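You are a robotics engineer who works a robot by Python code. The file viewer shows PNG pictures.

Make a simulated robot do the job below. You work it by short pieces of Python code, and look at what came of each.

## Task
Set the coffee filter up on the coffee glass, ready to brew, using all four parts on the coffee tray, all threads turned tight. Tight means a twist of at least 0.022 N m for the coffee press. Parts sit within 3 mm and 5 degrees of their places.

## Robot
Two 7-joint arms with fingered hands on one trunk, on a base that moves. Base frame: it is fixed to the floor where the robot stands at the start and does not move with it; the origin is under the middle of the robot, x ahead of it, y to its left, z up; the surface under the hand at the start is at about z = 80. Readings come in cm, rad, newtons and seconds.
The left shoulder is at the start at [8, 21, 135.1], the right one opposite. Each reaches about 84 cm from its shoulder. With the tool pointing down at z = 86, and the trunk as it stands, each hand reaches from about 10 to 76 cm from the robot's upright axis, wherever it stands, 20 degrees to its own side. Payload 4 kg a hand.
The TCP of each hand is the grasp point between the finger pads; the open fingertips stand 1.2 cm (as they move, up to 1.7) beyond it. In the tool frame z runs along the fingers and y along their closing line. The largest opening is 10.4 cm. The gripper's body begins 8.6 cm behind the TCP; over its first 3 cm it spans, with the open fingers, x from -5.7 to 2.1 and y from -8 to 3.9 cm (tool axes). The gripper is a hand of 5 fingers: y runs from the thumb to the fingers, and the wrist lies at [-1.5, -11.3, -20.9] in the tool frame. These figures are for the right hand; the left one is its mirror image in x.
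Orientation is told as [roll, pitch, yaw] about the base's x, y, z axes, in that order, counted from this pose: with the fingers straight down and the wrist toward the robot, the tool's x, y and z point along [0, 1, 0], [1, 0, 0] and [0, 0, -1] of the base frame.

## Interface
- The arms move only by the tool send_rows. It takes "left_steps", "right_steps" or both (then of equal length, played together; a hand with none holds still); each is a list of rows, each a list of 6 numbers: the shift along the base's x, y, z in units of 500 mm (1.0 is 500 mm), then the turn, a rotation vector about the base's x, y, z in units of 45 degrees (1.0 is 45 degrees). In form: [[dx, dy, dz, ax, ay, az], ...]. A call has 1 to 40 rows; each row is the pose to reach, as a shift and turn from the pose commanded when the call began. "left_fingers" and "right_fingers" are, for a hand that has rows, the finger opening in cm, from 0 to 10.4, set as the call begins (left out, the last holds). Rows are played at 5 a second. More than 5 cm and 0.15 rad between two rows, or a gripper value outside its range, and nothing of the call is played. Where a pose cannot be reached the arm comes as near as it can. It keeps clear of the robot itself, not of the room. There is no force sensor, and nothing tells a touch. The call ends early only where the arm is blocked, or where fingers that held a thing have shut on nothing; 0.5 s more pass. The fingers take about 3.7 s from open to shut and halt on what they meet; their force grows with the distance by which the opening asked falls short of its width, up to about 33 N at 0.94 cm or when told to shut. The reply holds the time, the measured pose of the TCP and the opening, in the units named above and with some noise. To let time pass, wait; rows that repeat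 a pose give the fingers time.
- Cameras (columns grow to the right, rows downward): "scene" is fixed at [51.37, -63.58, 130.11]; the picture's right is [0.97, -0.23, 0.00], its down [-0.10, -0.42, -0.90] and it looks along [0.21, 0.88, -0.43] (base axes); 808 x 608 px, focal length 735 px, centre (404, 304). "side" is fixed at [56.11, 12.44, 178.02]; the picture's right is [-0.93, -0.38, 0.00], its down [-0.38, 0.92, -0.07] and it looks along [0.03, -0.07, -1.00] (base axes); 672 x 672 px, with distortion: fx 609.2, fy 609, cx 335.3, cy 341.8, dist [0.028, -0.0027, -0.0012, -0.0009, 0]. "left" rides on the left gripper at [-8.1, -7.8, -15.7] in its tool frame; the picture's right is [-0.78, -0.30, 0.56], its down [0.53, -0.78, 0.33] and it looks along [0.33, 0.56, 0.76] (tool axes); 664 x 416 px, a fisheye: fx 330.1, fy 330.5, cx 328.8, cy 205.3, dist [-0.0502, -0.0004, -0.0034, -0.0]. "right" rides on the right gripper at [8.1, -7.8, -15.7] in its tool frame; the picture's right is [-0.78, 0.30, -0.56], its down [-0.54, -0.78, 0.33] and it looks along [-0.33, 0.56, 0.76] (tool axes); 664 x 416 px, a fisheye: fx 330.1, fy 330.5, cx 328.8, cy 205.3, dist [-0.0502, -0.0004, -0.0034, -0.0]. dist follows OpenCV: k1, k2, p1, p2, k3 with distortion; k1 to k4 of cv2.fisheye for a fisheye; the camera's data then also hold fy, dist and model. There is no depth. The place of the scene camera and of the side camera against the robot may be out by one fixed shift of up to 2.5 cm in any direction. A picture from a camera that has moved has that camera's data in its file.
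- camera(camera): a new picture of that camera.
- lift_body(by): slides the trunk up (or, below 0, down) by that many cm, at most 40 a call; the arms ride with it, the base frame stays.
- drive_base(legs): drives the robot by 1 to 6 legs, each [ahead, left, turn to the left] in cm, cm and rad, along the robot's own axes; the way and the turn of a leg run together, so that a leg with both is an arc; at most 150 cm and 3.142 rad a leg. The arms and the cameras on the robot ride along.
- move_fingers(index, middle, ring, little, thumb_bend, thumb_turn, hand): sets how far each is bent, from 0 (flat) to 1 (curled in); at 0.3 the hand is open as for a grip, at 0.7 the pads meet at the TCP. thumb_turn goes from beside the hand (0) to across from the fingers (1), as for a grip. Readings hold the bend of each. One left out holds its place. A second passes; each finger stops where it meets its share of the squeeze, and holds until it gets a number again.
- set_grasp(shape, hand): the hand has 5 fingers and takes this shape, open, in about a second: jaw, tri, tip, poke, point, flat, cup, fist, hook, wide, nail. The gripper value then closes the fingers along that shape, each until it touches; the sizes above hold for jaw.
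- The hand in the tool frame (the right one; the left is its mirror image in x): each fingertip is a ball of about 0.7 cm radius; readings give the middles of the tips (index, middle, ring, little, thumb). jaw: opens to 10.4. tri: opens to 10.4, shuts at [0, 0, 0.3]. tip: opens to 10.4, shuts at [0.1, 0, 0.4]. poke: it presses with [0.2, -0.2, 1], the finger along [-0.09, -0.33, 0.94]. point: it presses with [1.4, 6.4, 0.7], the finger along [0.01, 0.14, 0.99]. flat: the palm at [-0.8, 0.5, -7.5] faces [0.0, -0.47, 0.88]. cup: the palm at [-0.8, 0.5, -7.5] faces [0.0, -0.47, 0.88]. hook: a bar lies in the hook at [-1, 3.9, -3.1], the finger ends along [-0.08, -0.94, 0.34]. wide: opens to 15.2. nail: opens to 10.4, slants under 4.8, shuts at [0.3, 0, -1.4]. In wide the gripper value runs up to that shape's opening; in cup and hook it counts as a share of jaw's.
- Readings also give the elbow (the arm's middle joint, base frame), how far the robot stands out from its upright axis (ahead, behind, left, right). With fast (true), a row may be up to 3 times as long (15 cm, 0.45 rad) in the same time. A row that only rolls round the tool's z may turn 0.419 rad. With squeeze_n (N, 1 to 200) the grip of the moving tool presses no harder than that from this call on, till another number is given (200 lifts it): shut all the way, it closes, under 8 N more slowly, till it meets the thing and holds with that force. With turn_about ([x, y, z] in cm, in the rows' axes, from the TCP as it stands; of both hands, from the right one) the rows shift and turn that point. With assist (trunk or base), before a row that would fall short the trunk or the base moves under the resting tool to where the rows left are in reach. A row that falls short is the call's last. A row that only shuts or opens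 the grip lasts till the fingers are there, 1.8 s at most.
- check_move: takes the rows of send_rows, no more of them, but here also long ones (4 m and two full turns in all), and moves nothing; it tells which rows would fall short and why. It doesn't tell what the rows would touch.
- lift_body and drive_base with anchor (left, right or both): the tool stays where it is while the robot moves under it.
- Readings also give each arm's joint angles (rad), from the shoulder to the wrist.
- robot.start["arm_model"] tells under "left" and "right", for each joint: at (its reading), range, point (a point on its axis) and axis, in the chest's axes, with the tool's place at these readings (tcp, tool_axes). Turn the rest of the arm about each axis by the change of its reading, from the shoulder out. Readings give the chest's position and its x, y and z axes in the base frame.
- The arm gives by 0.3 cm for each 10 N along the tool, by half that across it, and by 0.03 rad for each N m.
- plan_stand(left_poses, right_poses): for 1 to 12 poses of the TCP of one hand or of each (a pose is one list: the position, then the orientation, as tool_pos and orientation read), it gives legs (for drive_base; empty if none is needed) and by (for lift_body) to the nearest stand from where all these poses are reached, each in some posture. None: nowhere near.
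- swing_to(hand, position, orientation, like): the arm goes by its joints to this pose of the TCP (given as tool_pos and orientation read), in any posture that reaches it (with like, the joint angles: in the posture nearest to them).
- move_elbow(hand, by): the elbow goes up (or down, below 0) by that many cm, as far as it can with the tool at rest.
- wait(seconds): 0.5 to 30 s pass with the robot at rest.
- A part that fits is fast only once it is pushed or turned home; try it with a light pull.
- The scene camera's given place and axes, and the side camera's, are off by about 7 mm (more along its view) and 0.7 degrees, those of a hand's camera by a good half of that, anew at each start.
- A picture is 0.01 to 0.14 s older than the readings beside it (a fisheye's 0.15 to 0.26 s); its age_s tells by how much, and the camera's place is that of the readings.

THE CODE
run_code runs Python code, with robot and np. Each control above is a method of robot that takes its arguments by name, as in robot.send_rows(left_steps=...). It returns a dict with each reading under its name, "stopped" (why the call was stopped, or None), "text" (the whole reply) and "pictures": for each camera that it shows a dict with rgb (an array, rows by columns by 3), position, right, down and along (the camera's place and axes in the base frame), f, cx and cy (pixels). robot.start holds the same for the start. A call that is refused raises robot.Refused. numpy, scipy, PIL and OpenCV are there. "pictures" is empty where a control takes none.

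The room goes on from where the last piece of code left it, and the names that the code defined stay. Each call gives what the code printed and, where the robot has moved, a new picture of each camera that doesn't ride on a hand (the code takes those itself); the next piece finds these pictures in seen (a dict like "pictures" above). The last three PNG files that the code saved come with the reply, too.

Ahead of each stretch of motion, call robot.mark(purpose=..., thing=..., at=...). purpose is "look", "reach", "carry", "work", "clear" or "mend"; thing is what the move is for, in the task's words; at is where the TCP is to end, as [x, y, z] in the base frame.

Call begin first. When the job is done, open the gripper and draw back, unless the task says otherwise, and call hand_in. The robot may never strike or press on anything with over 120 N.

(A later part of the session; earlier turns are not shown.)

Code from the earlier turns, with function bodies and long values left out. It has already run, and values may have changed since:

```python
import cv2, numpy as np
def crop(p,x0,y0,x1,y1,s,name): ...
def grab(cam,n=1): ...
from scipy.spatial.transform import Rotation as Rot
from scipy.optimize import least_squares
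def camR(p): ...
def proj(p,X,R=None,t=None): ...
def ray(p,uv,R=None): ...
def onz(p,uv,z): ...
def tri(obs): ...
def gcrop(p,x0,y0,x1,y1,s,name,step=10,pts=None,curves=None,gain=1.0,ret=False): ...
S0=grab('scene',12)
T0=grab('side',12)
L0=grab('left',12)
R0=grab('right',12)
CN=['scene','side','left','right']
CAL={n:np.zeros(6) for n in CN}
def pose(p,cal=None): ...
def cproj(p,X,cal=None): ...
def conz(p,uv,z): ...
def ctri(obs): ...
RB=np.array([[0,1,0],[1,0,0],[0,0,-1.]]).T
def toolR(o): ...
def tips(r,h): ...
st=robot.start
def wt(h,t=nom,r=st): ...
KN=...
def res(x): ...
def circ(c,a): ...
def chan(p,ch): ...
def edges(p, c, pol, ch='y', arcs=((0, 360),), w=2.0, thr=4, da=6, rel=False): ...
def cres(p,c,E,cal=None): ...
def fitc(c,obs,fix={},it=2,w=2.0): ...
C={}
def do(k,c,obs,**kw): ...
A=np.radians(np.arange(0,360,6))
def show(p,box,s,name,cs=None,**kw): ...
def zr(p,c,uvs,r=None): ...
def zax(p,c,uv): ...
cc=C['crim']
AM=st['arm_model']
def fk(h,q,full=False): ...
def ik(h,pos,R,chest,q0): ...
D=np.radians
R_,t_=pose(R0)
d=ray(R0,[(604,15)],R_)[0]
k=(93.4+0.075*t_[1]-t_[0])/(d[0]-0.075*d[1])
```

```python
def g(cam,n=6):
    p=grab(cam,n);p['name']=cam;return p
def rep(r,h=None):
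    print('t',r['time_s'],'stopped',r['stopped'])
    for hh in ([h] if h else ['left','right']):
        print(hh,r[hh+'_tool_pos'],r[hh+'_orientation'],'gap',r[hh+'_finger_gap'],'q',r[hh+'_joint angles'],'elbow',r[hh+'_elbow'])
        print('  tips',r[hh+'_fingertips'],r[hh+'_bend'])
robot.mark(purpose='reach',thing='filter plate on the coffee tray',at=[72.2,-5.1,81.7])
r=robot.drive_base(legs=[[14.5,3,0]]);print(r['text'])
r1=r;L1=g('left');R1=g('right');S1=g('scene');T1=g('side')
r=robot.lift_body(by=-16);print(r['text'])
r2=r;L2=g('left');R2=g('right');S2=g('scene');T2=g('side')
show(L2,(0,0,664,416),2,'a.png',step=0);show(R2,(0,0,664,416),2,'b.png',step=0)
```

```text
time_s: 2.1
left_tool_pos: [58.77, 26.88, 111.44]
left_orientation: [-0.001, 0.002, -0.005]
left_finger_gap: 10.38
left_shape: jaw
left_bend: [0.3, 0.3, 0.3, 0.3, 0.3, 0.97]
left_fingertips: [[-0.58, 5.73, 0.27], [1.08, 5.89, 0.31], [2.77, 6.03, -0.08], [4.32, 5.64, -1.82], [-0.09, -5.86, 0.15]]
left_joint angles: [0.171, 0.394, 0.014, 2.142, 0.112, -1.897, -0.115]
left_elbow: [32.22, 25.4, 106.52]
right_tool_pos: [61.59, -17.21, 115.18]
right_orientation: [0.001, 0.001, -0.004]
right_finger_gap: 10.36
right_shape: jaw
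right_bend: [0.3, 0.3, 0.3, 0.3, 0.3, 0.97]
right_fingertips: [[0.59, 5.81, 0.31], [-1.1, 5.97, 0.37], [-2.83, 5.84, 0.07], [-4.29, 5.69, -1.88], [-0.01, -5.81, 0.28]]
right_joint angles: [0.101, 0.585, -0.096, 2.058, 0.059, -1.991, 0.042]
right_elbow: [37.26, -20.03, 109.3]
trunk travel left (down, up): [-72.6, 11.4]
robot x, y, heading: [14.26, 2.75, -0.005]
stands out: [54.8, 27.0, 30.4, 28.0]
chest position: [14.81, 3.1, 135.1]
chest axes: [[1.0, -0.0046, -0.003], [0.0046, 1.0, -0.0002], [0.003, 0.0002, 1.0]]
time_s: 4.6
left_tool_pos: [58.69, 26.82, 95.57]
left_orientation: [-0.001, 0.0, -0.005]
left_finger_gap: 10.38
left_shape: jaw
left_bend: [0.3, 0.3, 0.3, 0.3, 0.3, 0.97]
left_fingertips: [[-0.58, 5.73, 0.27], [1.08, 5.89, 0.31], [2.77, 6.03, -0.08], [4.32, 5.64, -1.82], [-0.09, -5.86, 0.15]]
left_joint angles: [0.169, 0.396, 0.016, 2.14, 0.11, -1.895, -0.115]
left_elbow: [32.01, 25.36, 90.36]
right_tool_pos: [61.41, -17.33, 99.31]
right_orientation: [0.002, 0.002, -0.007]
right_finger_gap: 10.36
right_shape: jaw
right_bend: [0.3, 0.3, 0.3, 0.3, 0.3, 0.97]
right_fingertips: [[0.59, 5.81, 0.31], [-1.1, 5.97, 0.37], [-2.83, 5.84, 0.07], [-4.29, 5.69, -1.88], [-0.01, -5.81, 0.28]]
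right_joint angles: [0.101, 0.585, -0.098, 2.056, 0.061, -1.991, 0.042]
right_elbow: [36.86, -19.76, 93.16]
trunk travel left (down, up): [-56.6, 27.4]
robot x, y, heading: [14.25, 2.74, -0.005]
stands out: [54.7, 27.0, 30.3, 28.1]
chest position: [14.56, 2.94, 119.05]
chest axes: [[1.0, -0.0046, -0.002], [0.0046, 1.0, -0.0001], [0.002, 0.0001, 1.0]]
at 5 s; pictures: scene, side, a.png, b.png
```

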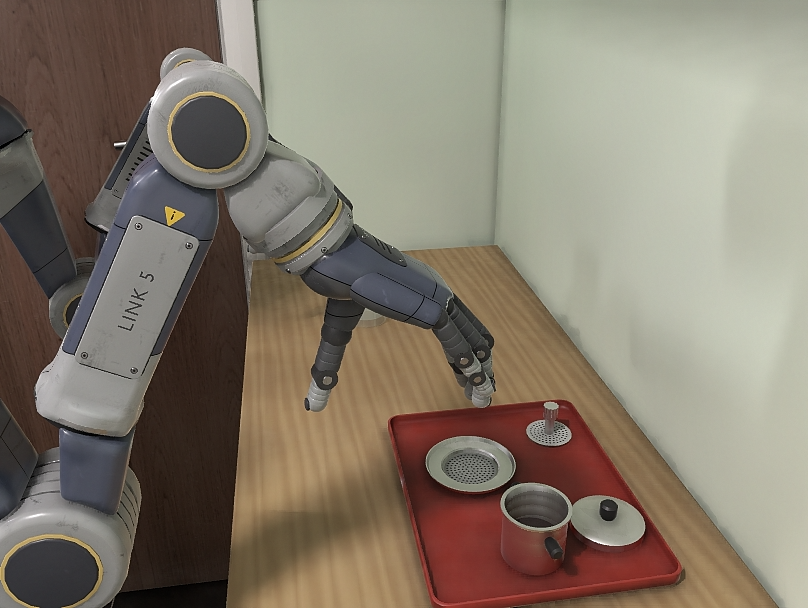

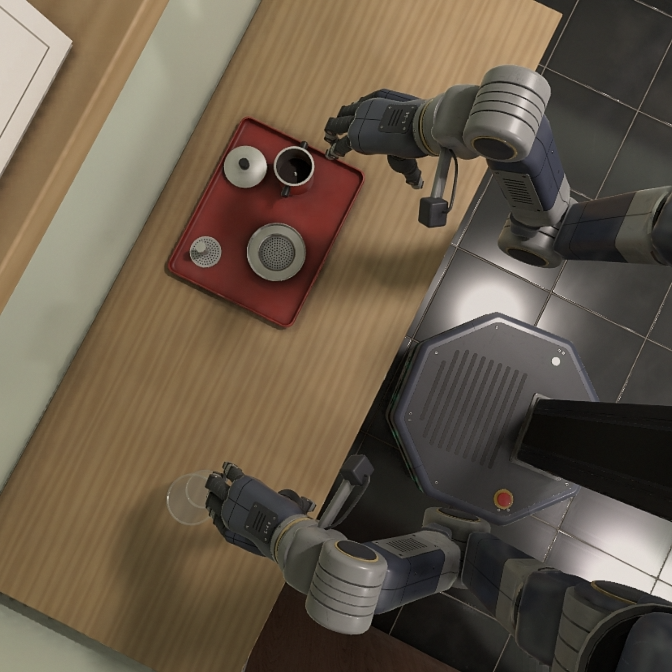

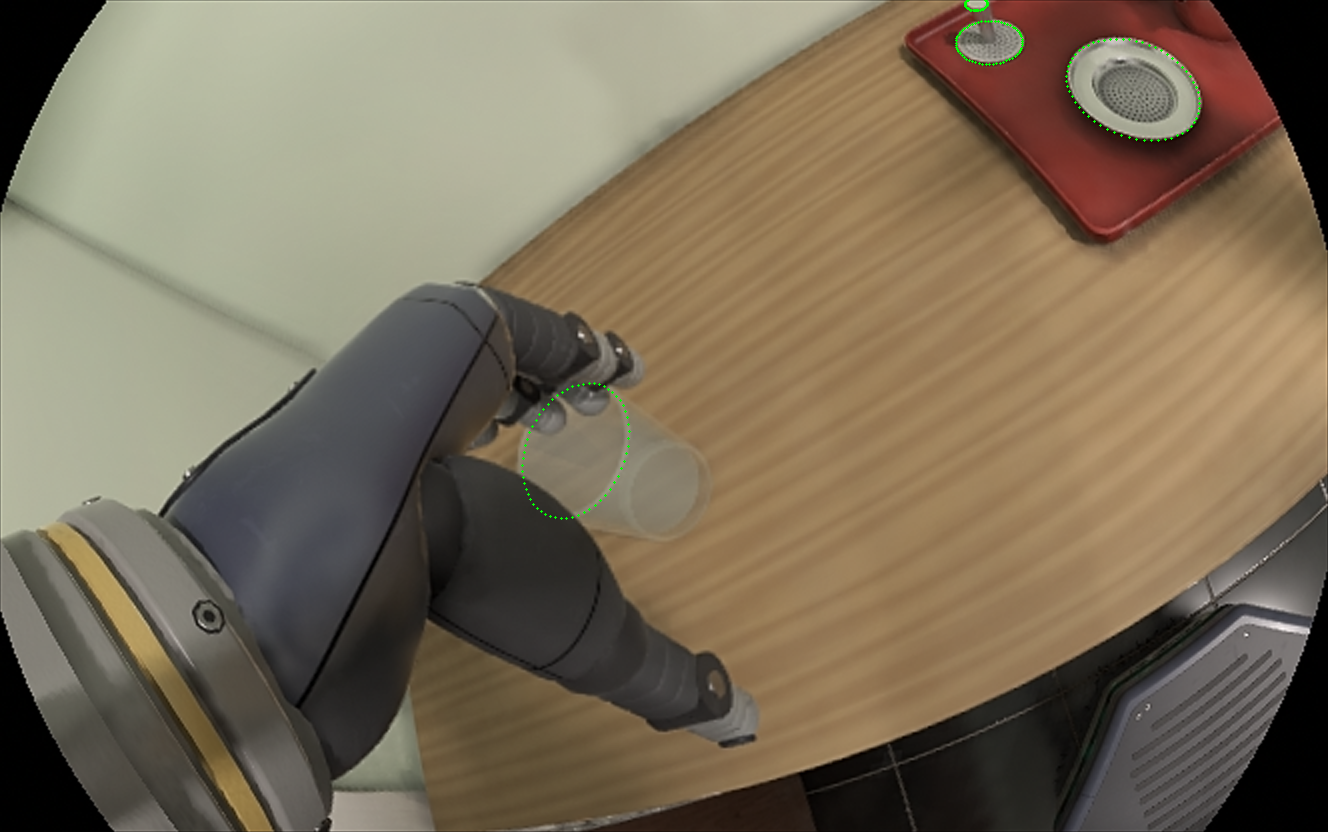

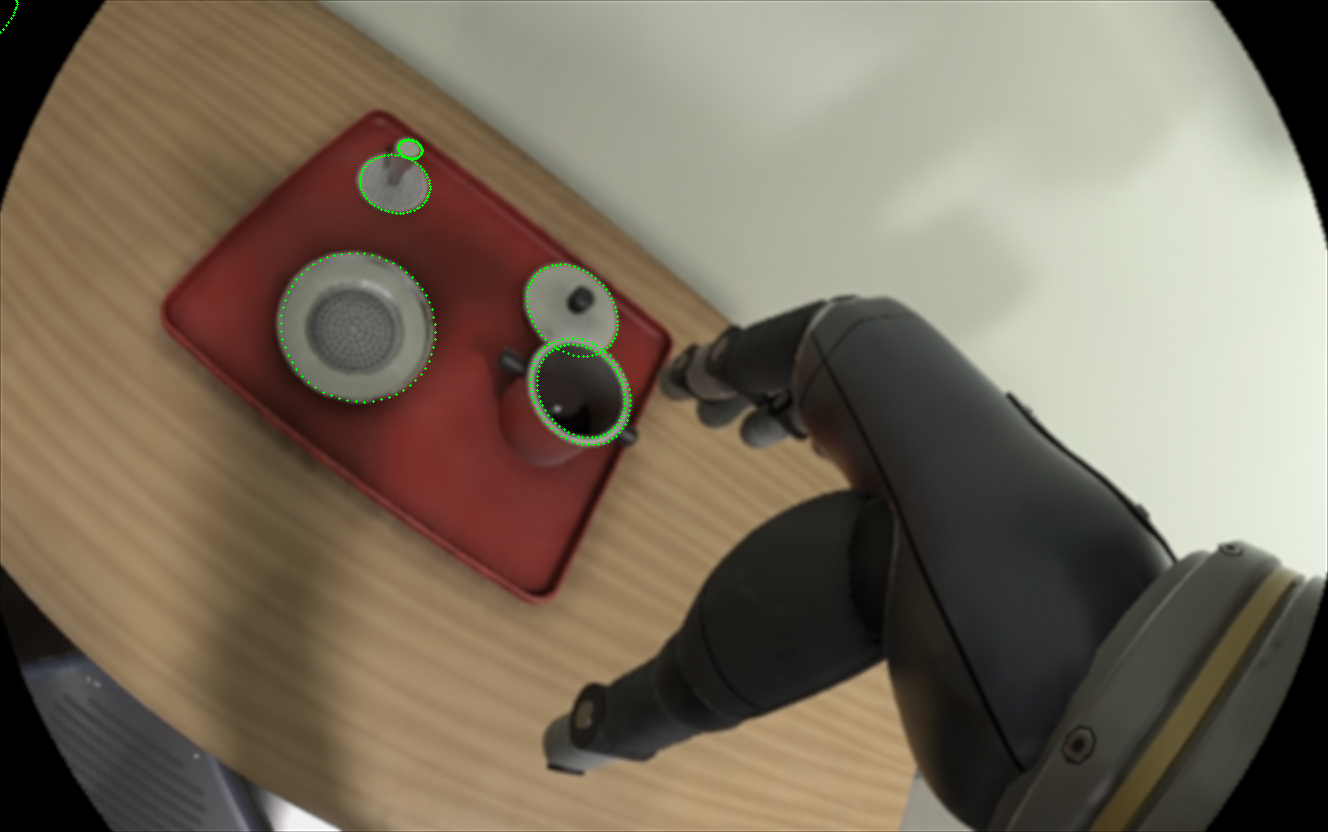

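```python
for h,ps in(('left',(L0,L1,L2)),('right',(R0,R1,R2))):
    for p,rr in zip(ps,(st,r1,r2)):
        Rt=toolR(rr[h+'_orientation']);print(h,np.round(Rot.from_matrix(Rt.T@camR(p)).as_rotvec(),4),(Rt.T@(p['position']-np.array(rr[h+'_tool_pos']))).round(2),p['position'])
SPEC={'plate':(1,{}),'pdisc':(1,{}),'ptop':(1,dict(da=20)),'crim':(1,{}),'crimi':(-1,{}),'lid':(1,{}),'grim':(0,dict(thr=1.5))}
OBS=[]  # (key,pic,edges)
def addobs(p,ks,w=1.8,**kw):
    for k in ks:
        E=edges(p,C[k],SPEC[k][0],**{**SPEC[k][1],'w':w,**kw})
        if len(E)>8: OBS.append((k,p,E))
allk=list(SPEC)
for p in(S0,T0,L0,R0): addobs(p,allk,1.3)
addobs(L1,['plate','pdisc','ptop','grim']);addobs(L2,['plate','pdisc','grim'])
addobs(R1,allk[:-1]);addobs(R2,allk[:-1])
def BA(verbose=True,ps=0.05,rs=0.001):
    ks=sorted({o[0] for o in OBS});hp=[]
    for k,p,E in OBS:
        if p['name'] in('left','right') and not any(p is q for q in hp):hp.append(p)
    idx={id(p):i for i,p in enumerate(hp)};nk=len(ks)
    def un(x): return {n:x[6*i:6*i+6] for i,n in enumerate(CN)},x[24:27],dict(zip(ks,x[27:27+4*nk].reshape(-1,4))),x[27+4*nk:].reshape(-1,6)
    def f(x):
        cal,sh,cs,dp=un(x);o=[]
        for n,p in(('scene',S0),('side',T0)): o+=[(camR(p)@cal[n][:3]-sh)/0.7,cal[n][3:]/0.009]
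        o.append(sh/1.3)
        for n in('left','right'): o+=[cal[n][:3]/0.4,cal[n][3:]/0.006]
        o.append((dp/([ps]*3+[rs]*3)).ravel())
        for p,Y,uv,s in KN:o.append((cproj(p,Y,cal)[0]-uv)/s)
        for k,p,E in OBS:
            cl=cal if id(p) not in idx else {p['name']:cal[p['name']]+dp[idx[id(p)]]}
            e=cres(p,cs[k],E,cl)/0.3;e=np.sign(e)*np.sqrt(np.log1p(e*e));o.append(e*np.sqrt(min(1,10/len(E))))
        return np.concatenate(o)
    x0=np.r_[np.concatenate([CAL[n] for n in CN]),np.zeros(3),np.concatenate([C[k] for k in ks]),np.zeros(6*len(hp))]
    s=least_squares(f,x0,x_scale='jac',max_nfev=25);cal,sh,cs,dp=un(s.x)
    sd=np.sqrt(np.diag(np.linalg.inv(s.jac.T@s.jac)));sc,_,scs,_=un(sd)
    for n in CN:CAL[n]=cal[n].copy()
    for k in ks:C[k]=cs[k].copy()
    if verbose:
        print('cost',s.cost)
        for n in CN:print(n,CAL[n].round(4),sc[n].round(3))
        for k in ks:print(k,C[k].round(2),scs[k].round(2))
        print('dp',np.abs(dp).max(0).round(4))
np.set_printoptions(suppress=True,linewidth=160)
BA()
```

```text
left [-0.6741 -0.6724 -2.5062] [ -7.93  -7.9  -15.83] [ 36.47  16.03 127.16]
left [-0.6754 -0.671  -2.5066] [ -8.2   -7.78 -15.76] [ 50.98  18.73 127.22]
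left [-0.6742 -0.6693 -2.507 ] [ -8.12  -7.69 -15.72] [ 50.96  18.75 111.3 ]
right [-0.6772  0.6747  2.5065] [  7.96  -8.02 -15.63] [ 39.34 -11.95 130.94]
right [-0.6743  0.6694  2.5088] [  8.12  -7.83 -15.76] [ 53.81  -9.07 130.96]
right [-0.6758  0.6728  2.5066] [  8.23  -7.79 -15.75] [ 53.71  -9.08 115.09]
cost 108.55776296949529
scene [ 0.1207  1.0042  0.3297  0.0035 -0.0025  0.0052] [0.131 0.123 0.171 0.002 0.002 0.002]
side [ 0.9504 -0.6849  1.6934  0.0028  0.001   0.0006] [0.243 0.242 0.128 0.003 0.003 0.002]
left [ 0.2757  0.0783  0.2252 -0.0012  0.0005  0.0003] [0.076 0.073 0.102 0.002 0.002 0.002]
right [ 0.1596 -0.4616  0.9649 -0.0005  0.0048 -0.0004] [0.071 0.075 0.093 0.002 0.002 0.002]
crim [ 73.94 -17.5   85.82   3.12] [0.09 0.07 0.12 0.01]
crimi [ 73.99 -17.51  85.76   2.68] [0.09 0.07 0.12 0.01]
grim [68.35 33.39 88.72  3.43] [0.1  0.09 0.13 0.01]
lid [ 82.06 -15.93  81.18   3.44] [0.11 0.08 0.14 0.01]
pdisc [82.74 -0.95 80.64  2.52] [0.11 0.07 0.13 0.01]
plate [72.17 -5.06 81.51  4.68] [0.09 0.07 0.12 0.01]
ptop [82.73 -0.95 84.19  0.81] [0.11 0.07 0.13 0.01]
dp [0.0307 0.0457 0.0398 0.0011 0.0004 0.0005]
at 5 s; pictures: none, as the robot has not moved
```

```python
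from scipy.interpolate import PchipInterpolator
MR={'left':Rot.from_rotvec([-0.675,-0.6715,-2.507]).as_matrix(),'right':Rot.from_rotvec([-0.675,0.6715,2.507]).as_matrix()}
CAMT={'left':np.array([-8.1,-7.82,-15.73]),'right':np.array([8.1,-7.82,-15.73])}
def tpose(p):
    h=p['name'];R=camR(p)@MR[h].T;return np.array(p['position'])-R@CAMT[h],R
def eul(R): return np.degrees(Rot.from_matrix(R@RB.T).as_euler('xyz')).round(2)
def now(h): return tpose(g(h,1))
CMD={h:now(h) for h in('left','right')}
def Y(y,r=0,p=0): return toolR(D([r,p,y]))
def path(h,wps,v=18,w=0.55,n=None,start=None):
    # smooth path through waypoints [(pos,R)], v cm/s and w rad/s peak
    p0,R0_=start or CMD[h];K=[np.zeros(6)]
    for p,R in wps: K.append(np.r_[np.array(p,float)-p0,Rot.from_matrix(R@R0_.T).as_rotvec()])
    K=np.array(K);dK=np.diff(K,axis=0)
    T=np.r_[0,np.cumsum(np.maximum(np.maximum(np.linalg.norm(dK[:,:3],axis=1)/v,np.linalg.norm(dK[:,3:],axis=1)/w),1e-3))]
    f=PchipInterpolator(T/T[-1],K,axis=0)
    m=n or max(2,int(np.ceil(T[-1]*5*1.25)))
    while True:
        u=np.arange(1,m+1)/m;a=0.2
        s=np.where(u<a,u*u/(2*a),np.where(u>1-a,(1-a)-(1-u)**2/(2*a),u-a/2))/(1-a)
        X=f(np.clip(s,0,1));d=np.diff(np.r_[np.zeros((1,6)),X],axis=0)
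        if n or (np.linalg.norm(d[:,:3],axis=1).max()<4.9 and np.linalg.norm(d[:,3:],axis=1).max()<0.147):break
        m+=1
    return (X/([50]*3+[np.pi/4]*3)).tolist()
def after(h,rows):
    x=np.array(rows[-1]);p,R=CMD[h];return p+50*x[:3],Rot.from_rotvec(x[3:]*np.pi/4).as_matrix()@R
def send(rows,fingers={},quiet=False,**kw):
    global last
    a={h+'_steps':r for h,r in rows.items()};a.update({h+'_fingers':f for h,f in fingers.items() if f is not None})
    r=robot.send_rows(**a,**kw);last=r
    for h in rows:
        CMD[h]=after(h,rows[h]);p,R=now(h)
        if not quiet or r['stopped']: print(h,'t',r['time_s'],'n',len(rows[h]),'stop',r['stopped'],'at',p.round(2),eul(R),'err',(p-CMD[h][0]).round(2),np.degrees(Rot.from_matrix(R@CMD[h][1].T).as_rotvec()).round(2),'gap',r[h+'_finger_gap'])
    return r
def move(h,wps,fingers=None,v=18,w=0.55,n=None,**kw): return send({h:path(h,wps,v,w,n)},{h:fingers},**kw)
def chk(h,wps,**kw):
    rows=path(h,wps,**kw);print(len(rows),robot.check_move(**{h+'_steps':rows})['text'])
print(CMD)
pl=C['plate'];Rp=Y(-35)
wps=[([68.5,3,93],Y(-30)),([pl[0],pl[1],85.5],Rp)]
chk('left',wps)
r=robot.set_grasp(shape='tri',hand='left');rep(r,'left')
r=move('left',wps,fingers=10.4);print(r['text'])
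L3=g('left');R3=g('right');S3=g('scene');T3=g('side')
def wtips(p,r):
    t,R=tpose(p);return t+np.array(r[p['name']+'_fingertips'])@R.T
show(L3,(0,0,664,416),2,'a.png',step=0,pts=cproj(L3,wtips(L3,r)));show(R3,(0,0,664,416),2,'b.png',step=0,pts=cproj(R3,wtips(L3,r)))
```

```text
{'left': (array([58.79532003, 26.79236581, 95.5480664 ]), array([[ 0.00536211,  0.99998404, -0.00177929],
       [ 0.99998512, -0.00536388, -0.00098971],
       [-0.00099924, -0.00177396, -0.99999793]])), 'right': (array([ 61.45897377, -17.20806452,  99.33934057]), array([[ 0.00700009,  0.9999751 , -0.00089833],
       [ 0.9999741 , -0.00699857,  0.00168178],
       [ 0.00167545, -0.00091008, -0.99999818]]))}
13 every row is in reach
left fingertips at the last pose, as now bent (base frame): [[76.5, -8.8, 85.1], [77.5, -7.5, 85.0], [78.6, -6.2, 85.4], [79.2, -4.8, 87.3], [67.2, -1.6, 85.2]]
t 5.5 stopped None
left [58.69, 26.85, 95.53] [-0.001, 0.0, -0.005] gap 10.2 q [0.169, 0.394, 0.016, 2.14, 0.112, -1.895, -0.115] elbow [32.3, 25.41, 90.94]
  tips [[-0.8, 5.83, 0.27], [0.9, 5.93, 0.37], [2.54, -0.75, -4.95], [3.6, -0.89, -5.5], [-0.09, -5.86, 0.15]] [0.31, 0.3, 0.92, 0.92, 0.3, 0.97]
left t 9.2 n 13 stop None at [72.21 -4.94 85.53] [ -0.09  -0.14 -34.78] err [0.04 0.12 0.03] [-0.15 -0.07  0.22] gap 10.2
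time_s: 9.2
left_tool_pos: [72.27, -4.71, 85.48]
left_orientation: [-0.001, -0.002, -0.605]
left_finger_gap: 10.2
left_shape: tri
left_bend: [0.31, 0.3, 0.95, 0.96, 0.3, 0.97]
left_fingertips: [[-0.8, 5.83, 0.27], [0.9, 5.93, 0.37], [2.59, -0.76, -5.48], [3.68, -0.72, -6.22], [-0.02, -6.05, 0.16]]
left_joint angles: [-0.328, 0.726, -0.241, 1.173, 0.192, -1.232, -0.04]
left_elbow: [40.11, 18.46, 95.55]
right_tool_pos: [61.45, -17.26, 99.13]
right_orientation: [0.002, 0.002, -0.007]
right_finger_gap: 10.36
right_shape: jaw
right_bend: [0.3, 0.3, 0.3, 0.3, 0.3, 0.97]
right_fingertips: [[0.59, 5.81, 0.31], [-1.1, 5.97, 0.37], [-2.83, 5.84, 0.07], [-4.29, 5.69, -1.88], [-0.01, -5.81, 0.28]]
right_joint angles: [0.101, 0.585, -0.098, 2.056, 0.061, -1.99, 0.042]
right_elbow: [36.98, -20.09, 93.19]
left joints allow a turn about the tool's z of: [1.222, -1.222]
trunk travel left (down, up): [-56.6, 27.4]
robot x, y, heading: [14.24, 2.74, -0.005]
stands out: [65.2, 27.0, 29.1, 28.2]
chest position: [14.72, 2.86, 119.24]
chest axes: [[1.0, -0.0046, -0.0027], [0.0046, 1.0, 0.0006], [0.0027, -0.0006, 1.0]]
at 9 s; pictures: scene, side, a.png, b.png
```

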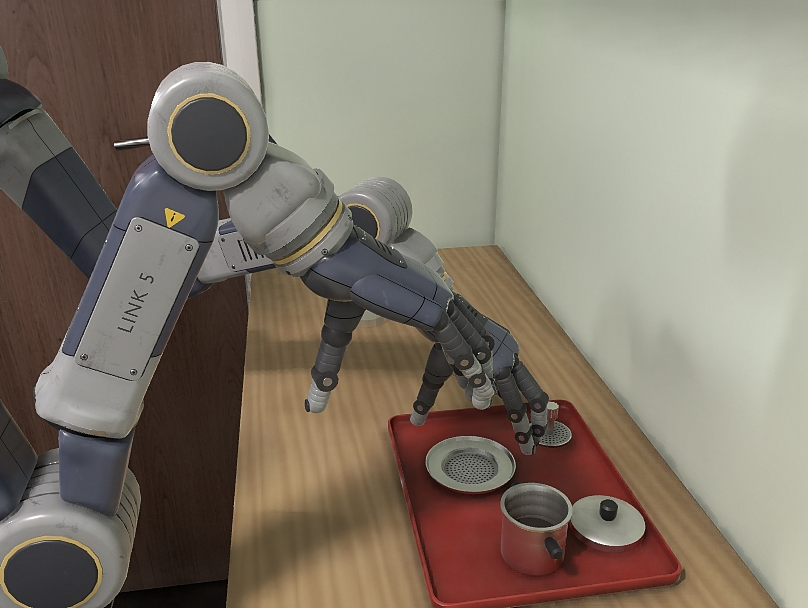

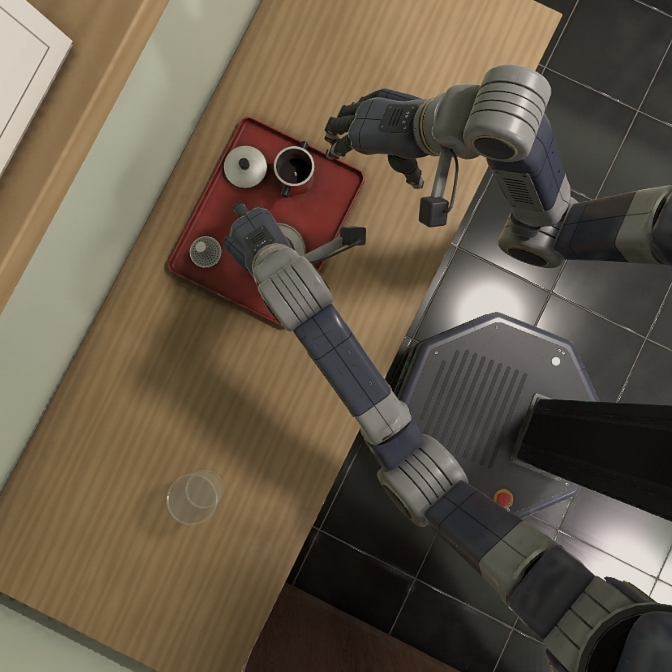

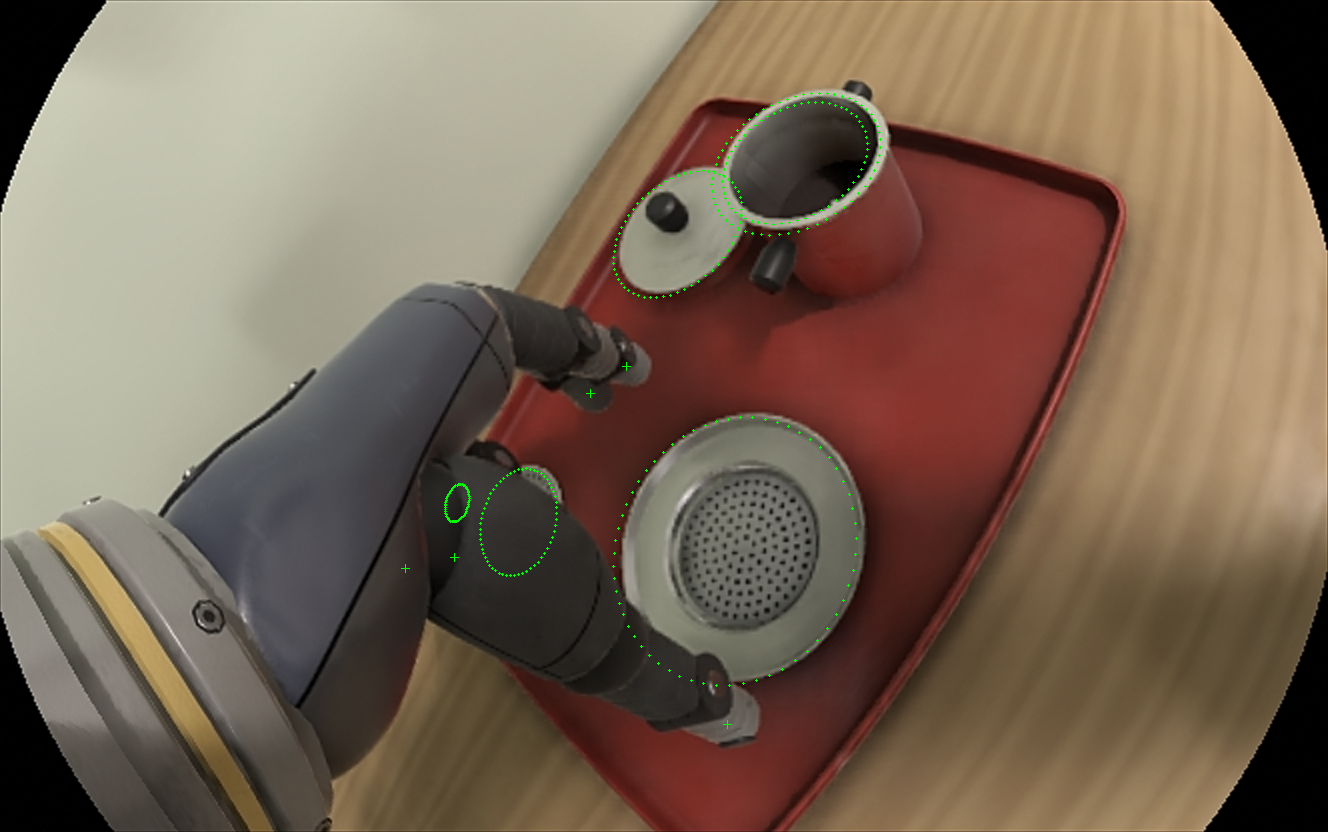

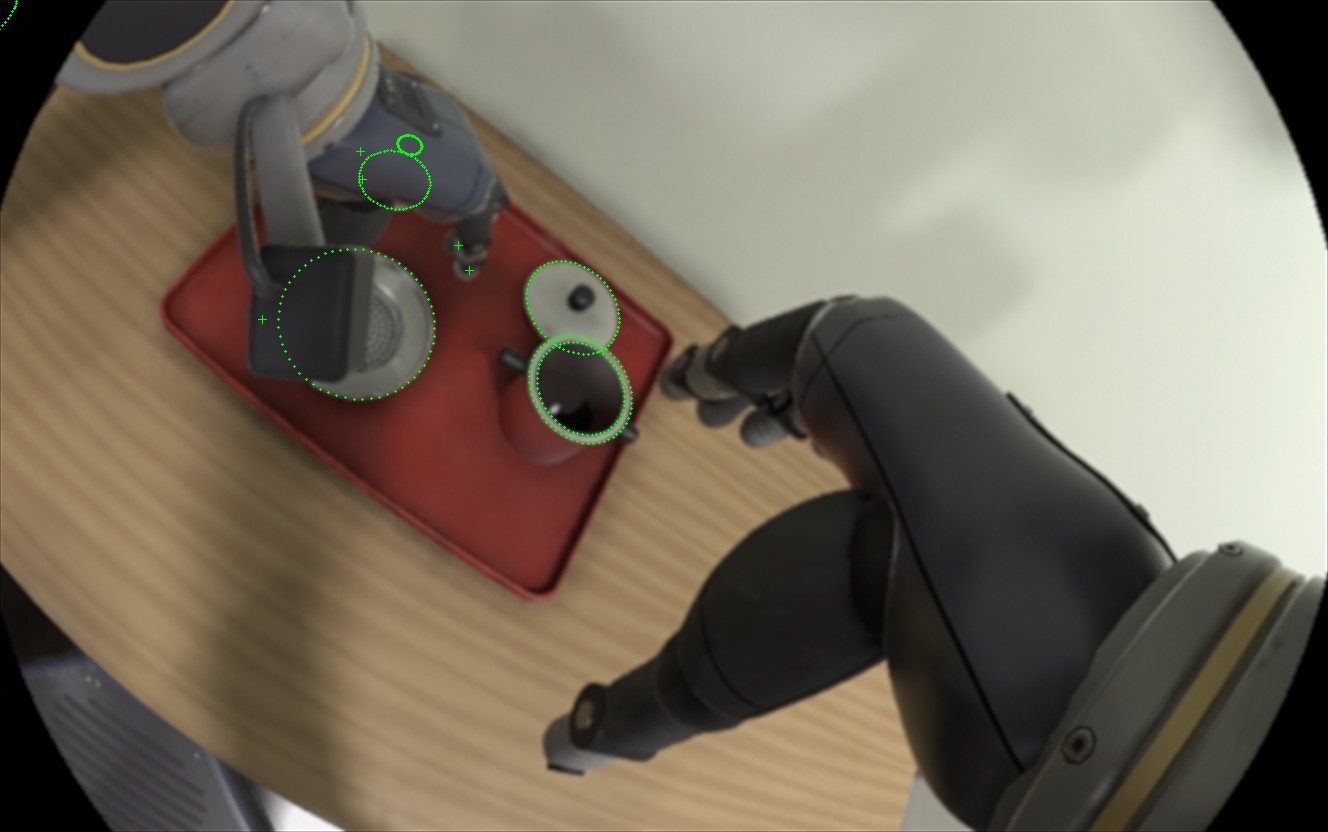

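```python
def locate(p,specs,w0=6,rs=0.004):
    # world shift (and small turn about the TCP) of the hand that makes the known circles fit its picture
    t0,_=tpose(p);x=np.zeros(6)
    def mk(x):
        q=dict(p);Rr=Rot.from_rotvec(x[3:]).as_matrix();q['position']=t0+Rr@(p['position']-t0)+x[:3]
        for k in('right','down','along'):q[k]=Rr@p[k]
        return q
    for w in(w0,3,1.5):
        q=mk(x);Es=[(c,edges(q,c,pol,**{**kw,'w':w})) for c,pol,kw in specs]
        def f(x):
            q=mk(x);e=np.concatenate([cres(q,c,E) for c,E in Es if len(E)])/0.4
            return np.r_[np.sign(e)*np.sqrt(np.log1p(e*e))*0.5,x[3:]/rs,x[:3]/0.5]
        s=least_squares(f,x,x_scale=[1,1,1,.03,.03,.03]);x=s.x
    q=mk(x);print('shift',x[:3].round(2),'turn',np.degrees(x[3:]).round(2),[(len(E),np.median(np.abs(cres(q,c,E))).round(2)) for c,E in Es if len(E)])
    return x,q
sp=lambda *ks:[(C[k],*SPEC[k]) for k in ks]
x,L3c=locate(L3,sp('plate','crim','crimi','lid'))
x,_=locate(L3,sp('plate'))
x,_=locate(R3,sp('crim','crimi','lid'),3)
W=wtips(L3,r);Wc=wtips(L3c,r)
gcrop(S3,400,385,560,475,8,'a.png',10,pts=cproj(S3,W[[0,1,4]]),curves=[cproj(S3,Wc[[0,1,4]])])
show(L3c,(270,150,450,390),5,'b.png',pts=cproj(L3c,Wc))
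```

```text
shift [0.18 0.26 0.06] turn [0.18 0.03 0.04] [(49, np.float64(0.2)), (54, np.float64(0.4)), (59, np.float64(0.5)), (51, np.float64(0.19))]
shift [0.16 0.26 0.1 ] turn [0.03 0.02 0.  ] [(49, np.float64(0.11))]
shift [-0.03 -0.04 -0.01] turn [ 0.03 -0.2  -0.12] [(53, np.float64(0.1)), (60, np.float64(0.1)), (49, np.float64(0.19))]
at 9 s; pictures: a.png, b.png
```

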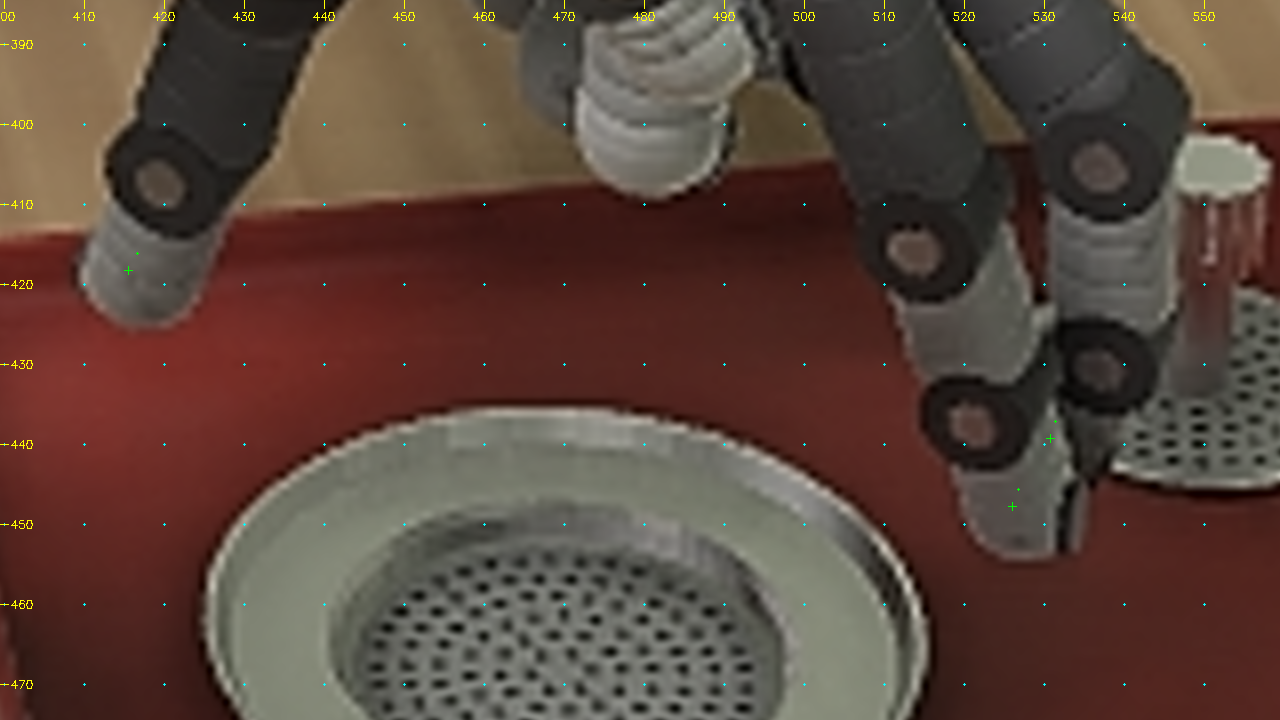

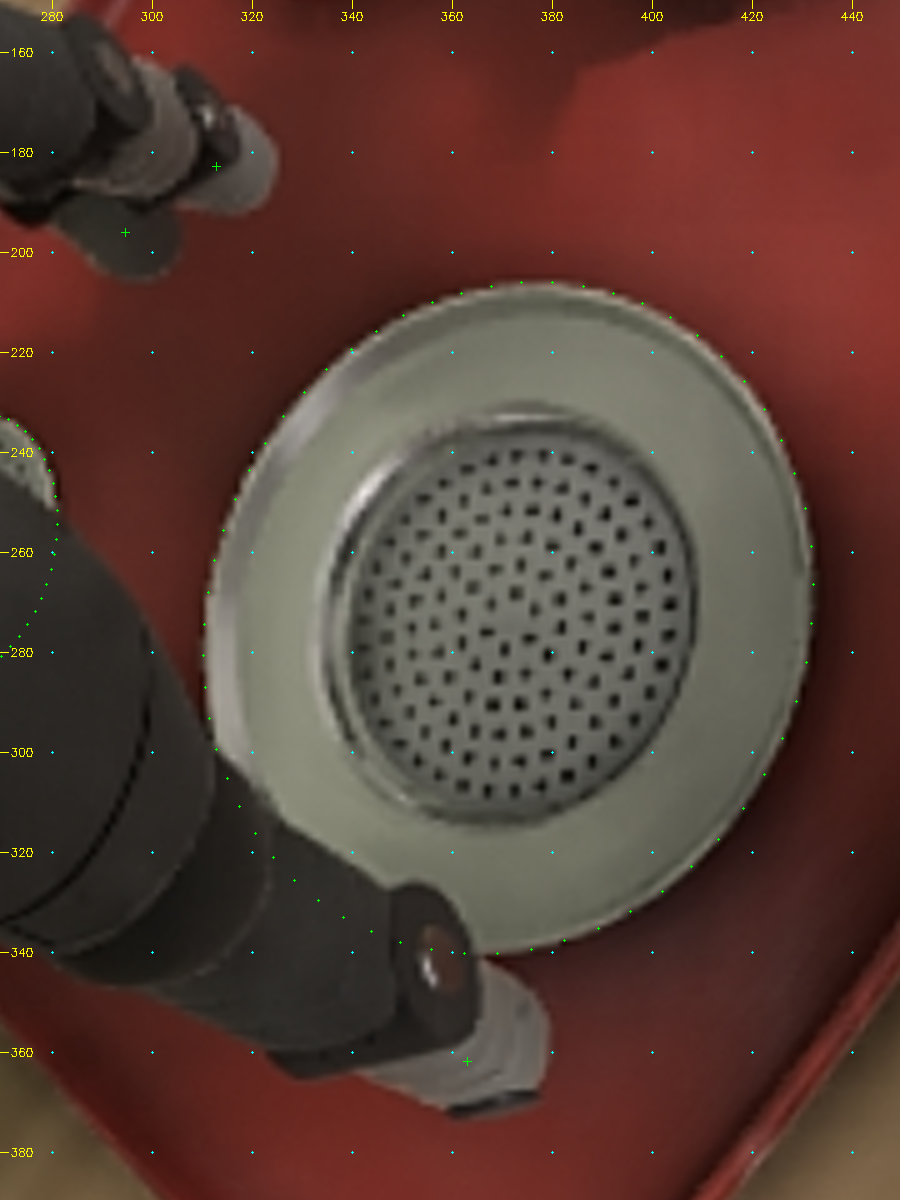

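```python
def rel(h,d,R=None): return (CMD[h][0]+np.array(d,float),CMD[h][1] if R is None else R)
r=move('left',[rel('left',[-0.17,-0.29,-1.8]),rel('left',[-0.2,-0.34,-3.85])],v=6)
L4=g('left');S4=g('scene');rep(r,'left')
x,L4c=locate(L4,sp('plate','crim','lid'));print(tpose(L4c)[0])
W=wtips(L4,r);Wc=wtips(L4c,r);print(Wc.round(2))
gcrop(S4,400,410,560,510,8,'a.png',10,pts=cproj(S4,W[[0,1,4]]),curves=[cproj(S4,Wc[[0,1,4]])])
show(L4c,(240,150,450,390),5,'b.png',pts=cproj(L4c,Wc))
```

```text
left t 10.5 n 5 stop None at [71.83 -5.39 81.73] [ -0.13   0.11 -34.73] err [-0.14  0.01  0.08] [-0.04  0.16  0.27] gap 10.2
t 10.5 stopped None
left [71.86, -5.37, 81.59] [-0.001, 0.0, -0.605] gap 10.2 q [-0.342, 0.681, -0.248, 1.114, 0.18, -1.129, -0.035] elbow [38.7, 18.51, 94.76]
  tips [[-0.8, 5.83, 0.27], [0.9, 5.93, 0.37], [2.59, -0.76, -5.48], [3.68, -0.72, -6.22], [-0.02, -6.05, 0.16]] [0.31, 0.3, 0.95, 0.96, 0.3, 0.97]
shift [0.1  0.26 0.42] turn [ 0.08 -0.02  0.  ] [(37, np.float64(0.2)), (53, np.float64(0.33)), (46, np.float64(0.2))]
[71.92167166 -5.1326986  82.1511419 ]
[[76.26 -9.11 81.87]
 [77.31 -7.77 81.77]
 [72.79 -2.57 87.63]
 [73.44 -1.7  88.37]
 [66.94 -1.7  82.01]]
at 11 s; pictures: scene, side, a.png, b.png
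```

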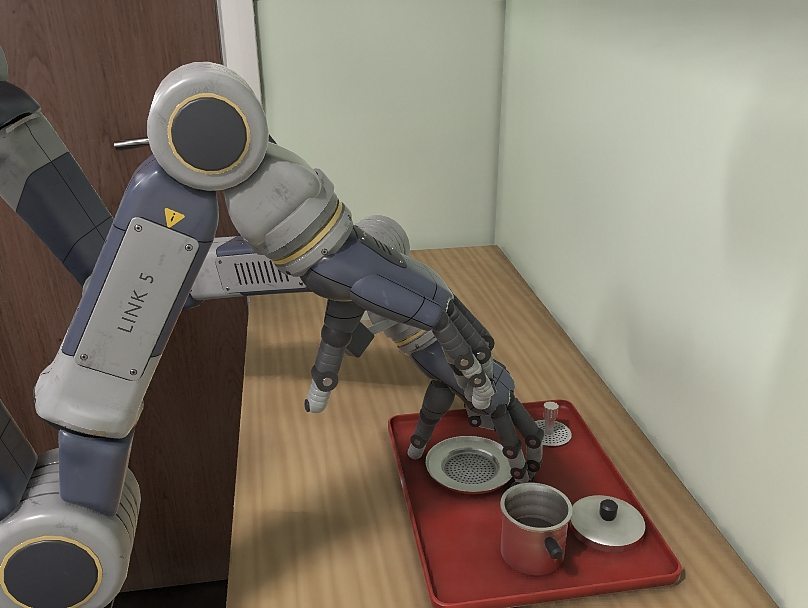

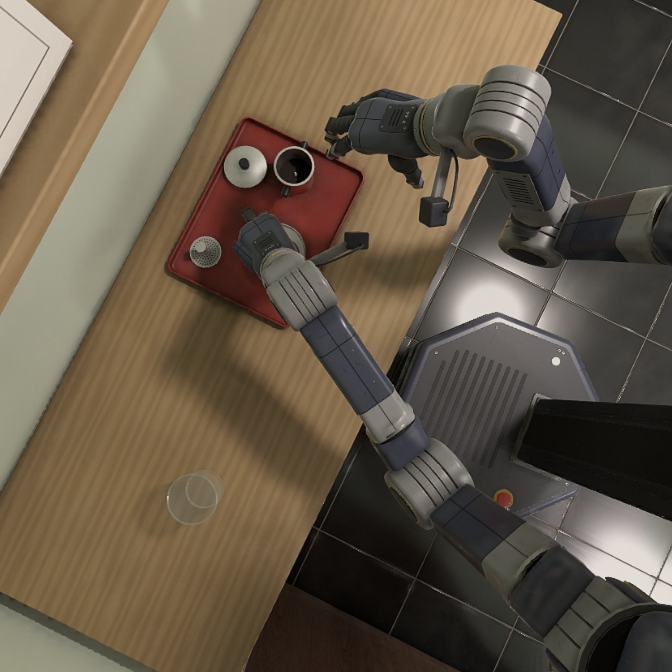

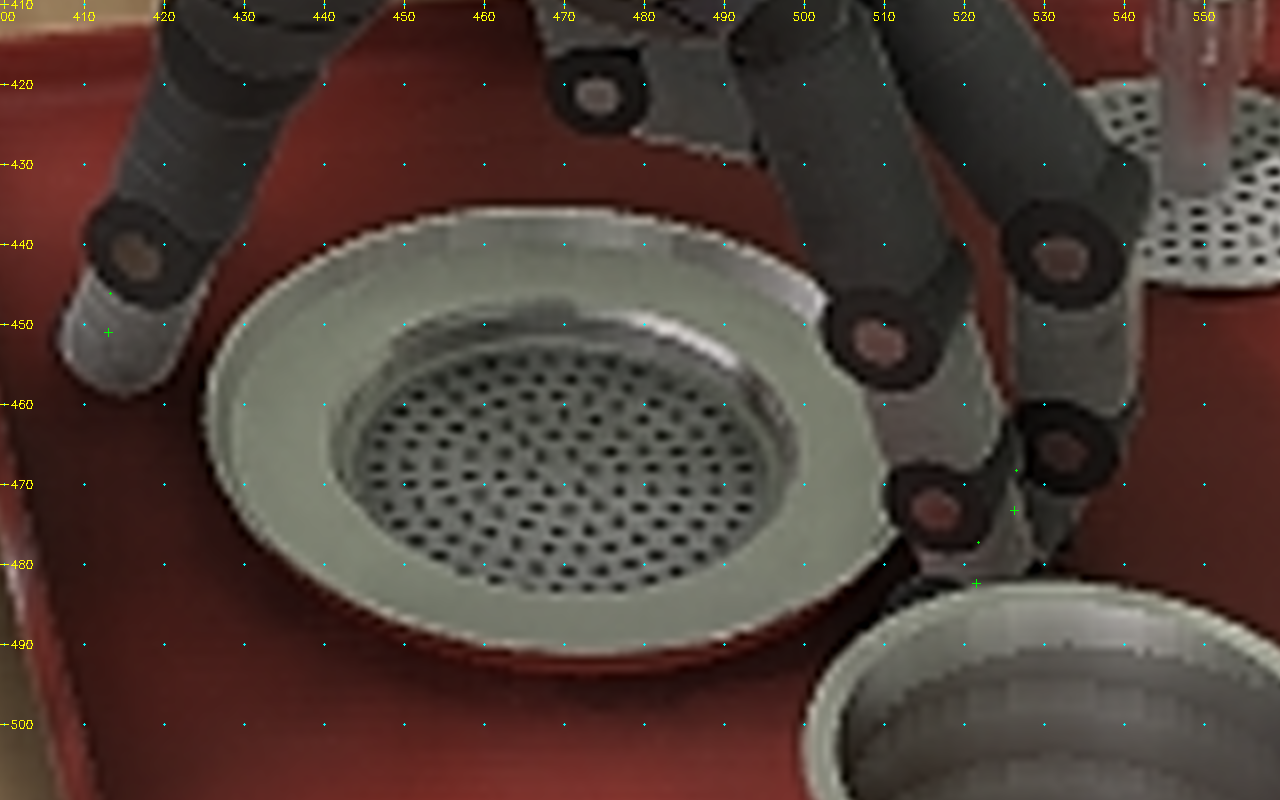

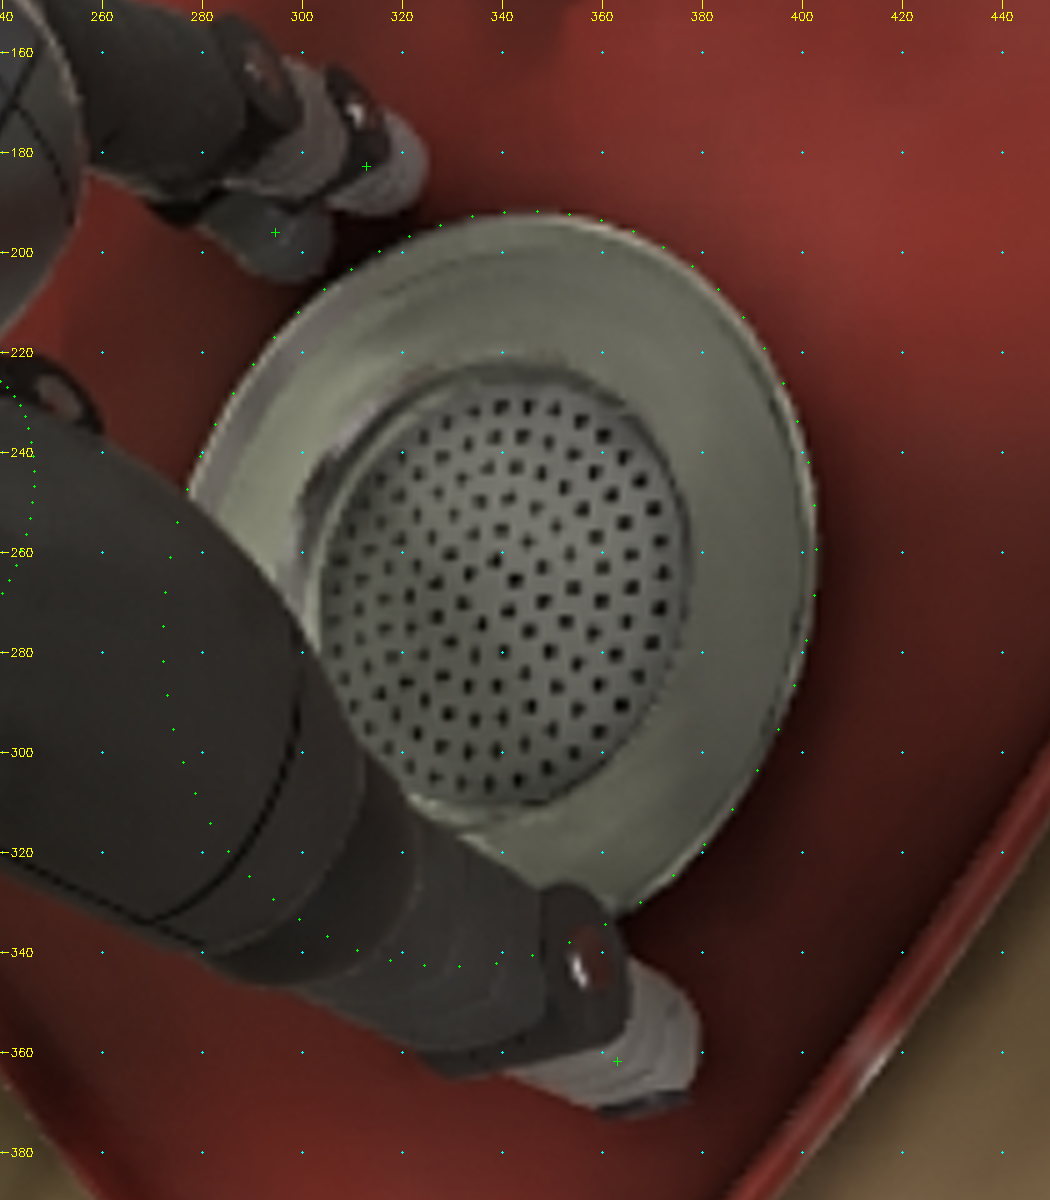

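```python
L4b=g('left');print(L4b['age_s'],L4['age_s'],tpose(L4b)[0],np.abs(L4b['rgb'].astype(int)-L4['rgb']).mean())
x,L4c=locate(L4b,sp('plate','crim','lid'));print(tpose(L4c)[0])
import time;time.sleep(0.5)
L4b=g('left');print(L4b['age_s'],tpose(L4b)[0])
x,L4c=locate(L4b,sp('plate','crim','lid'));print(tpose(L4c)[0])
```

```text
0.184 0.184 [71.82652401 -5.38947426 81.72696233] 1.6932441303676244
shift [0.1  0.26 0.42] turn [ 0.09 -0.02 -0.  ] [(37, np.float64(0.18)), (52, np.float64(0.39)), (46, np.float64(0.2))]
[71.92299042 -5.13441057 82.15163759]
0.184 [71.82652401 -5.38947426 81.72696233]
shift [0.1  0.25 0.42] turn [ 0.08 -0.01 -0.01] [(37, np.float64(0.19)), (52, np.float64(0.33)), (46, np.float64(0.2))]
[71.92290027 -5.13490974 82.15195086]
at 11 s; pictures: none, as the robot has not moved
```

```python
def path(h,wps,v=18,w=0.55,n=None,start=None,tail=True):
    p0,R0_=start or CMD[h];K=[np.zeros(6)]
    for p,R in wps: K.append(np.r_[np.array(p,float)-p0,Rot.from_matrix(R@R0_.T).as_rotvec()])
    K=np.array(K);dK=np.diff(K,axis=0)
    vs=np.broadcast_to(v,len(dK))
    T=np.r_[0,np.cumsum(np.maximum(np.maximum(np.linalg.norm(dK[:,:3],axis=1)/vs,np.linalg.norm(dK[:,3:],axis=1)/w),1e-3))]
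    f=PchipInterpolator(T/T[-1],K,axis=0)
    m=n or max(3,int(np.ceil(T[-1]*5+2)))
    while True:
        sp_=np.ones(m);sp_[0]=0.4
        if m>4: sp_[1]=0.85
        if m>5: sp_[-3]=0.8
        if m>2: sp_[-2]=0.35
        if m>1: sp_[-1]=0.01
        s=np.cumsum(sp_)/sp_.sum()
        X=f(np.clip(s,0,1));d=np.diff(np.r_[np.zeros((1,6)),X],axis=0)
        if n or (np.linalg.norm(d[:,:3],axis=1).max()<4.9 and np.linalg.norm(d[:,3:],axis=1).max()<0.147):break
        m+=1
    return (X/([50]*3+[np.pi/4]*3)).tolist()
d=[0.15/50,0.08/50,-0.08/50,0,0,0]
r=send({'left':[d,d,d]},{'left':0},squeeze_n=6);rep(r,'left')
L5=g('left');S5=g('scene')
W=wtips(L5,r);print(W.round(2))
gcrop(S5,400,410,560,510,8,'a.png',10,pts=cproj(S5,W[[0,1,4]]),curves=[cproj(S5,circ(C['plate'],A))])
x,L5c=locate(L5,sp('crim','lid'))
show(L5c,(240,150,450,390),5,'b.png',pts=cproj(L5,W))
```

```text
left t 11.6 n 3 stop None at [72.02 -5.32 81.64] [ -0.05  -0.25 -34.7 ] err [-0.1  -0.    0.07] [-0.19 -0.18  0.3 ] gap 8.68
t 11.6 stopped None
left [72.04, -5.26, 81.62] [-0.001, -0.003, -0.605] gap 8.68 q [-0.34, 0.681, -0.246, 1.108, 0.182, -1.121, -0.038] elbow [38.7, 18.51, 94.76]
  tips [[-0.91, 5.08, 0.35], [0.9, 4.93, 0.35], [2.59, -0.76, -5.48], [3.68, -0.72, -6.22], [0.01, -5.48, 0.19]] [0.36, 0.38, 0.95, 0.96, 0.36, 0.98]
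[[75.68 -8.96 81.31]
 [76.59 -7.39 81.31]
 [72.85 -2.74 87.11]
 [73.5  -1.87 87.85]
 [67.52 -2.2  81.42]]
shift [-0.06  0.32  0.18] turn [-0.14  0.12 -0.09] [(56, np.float64(0.15)), (43, np.float64(0.11))]
at 12 s; pictures: scene, side, a.png, b.png
```

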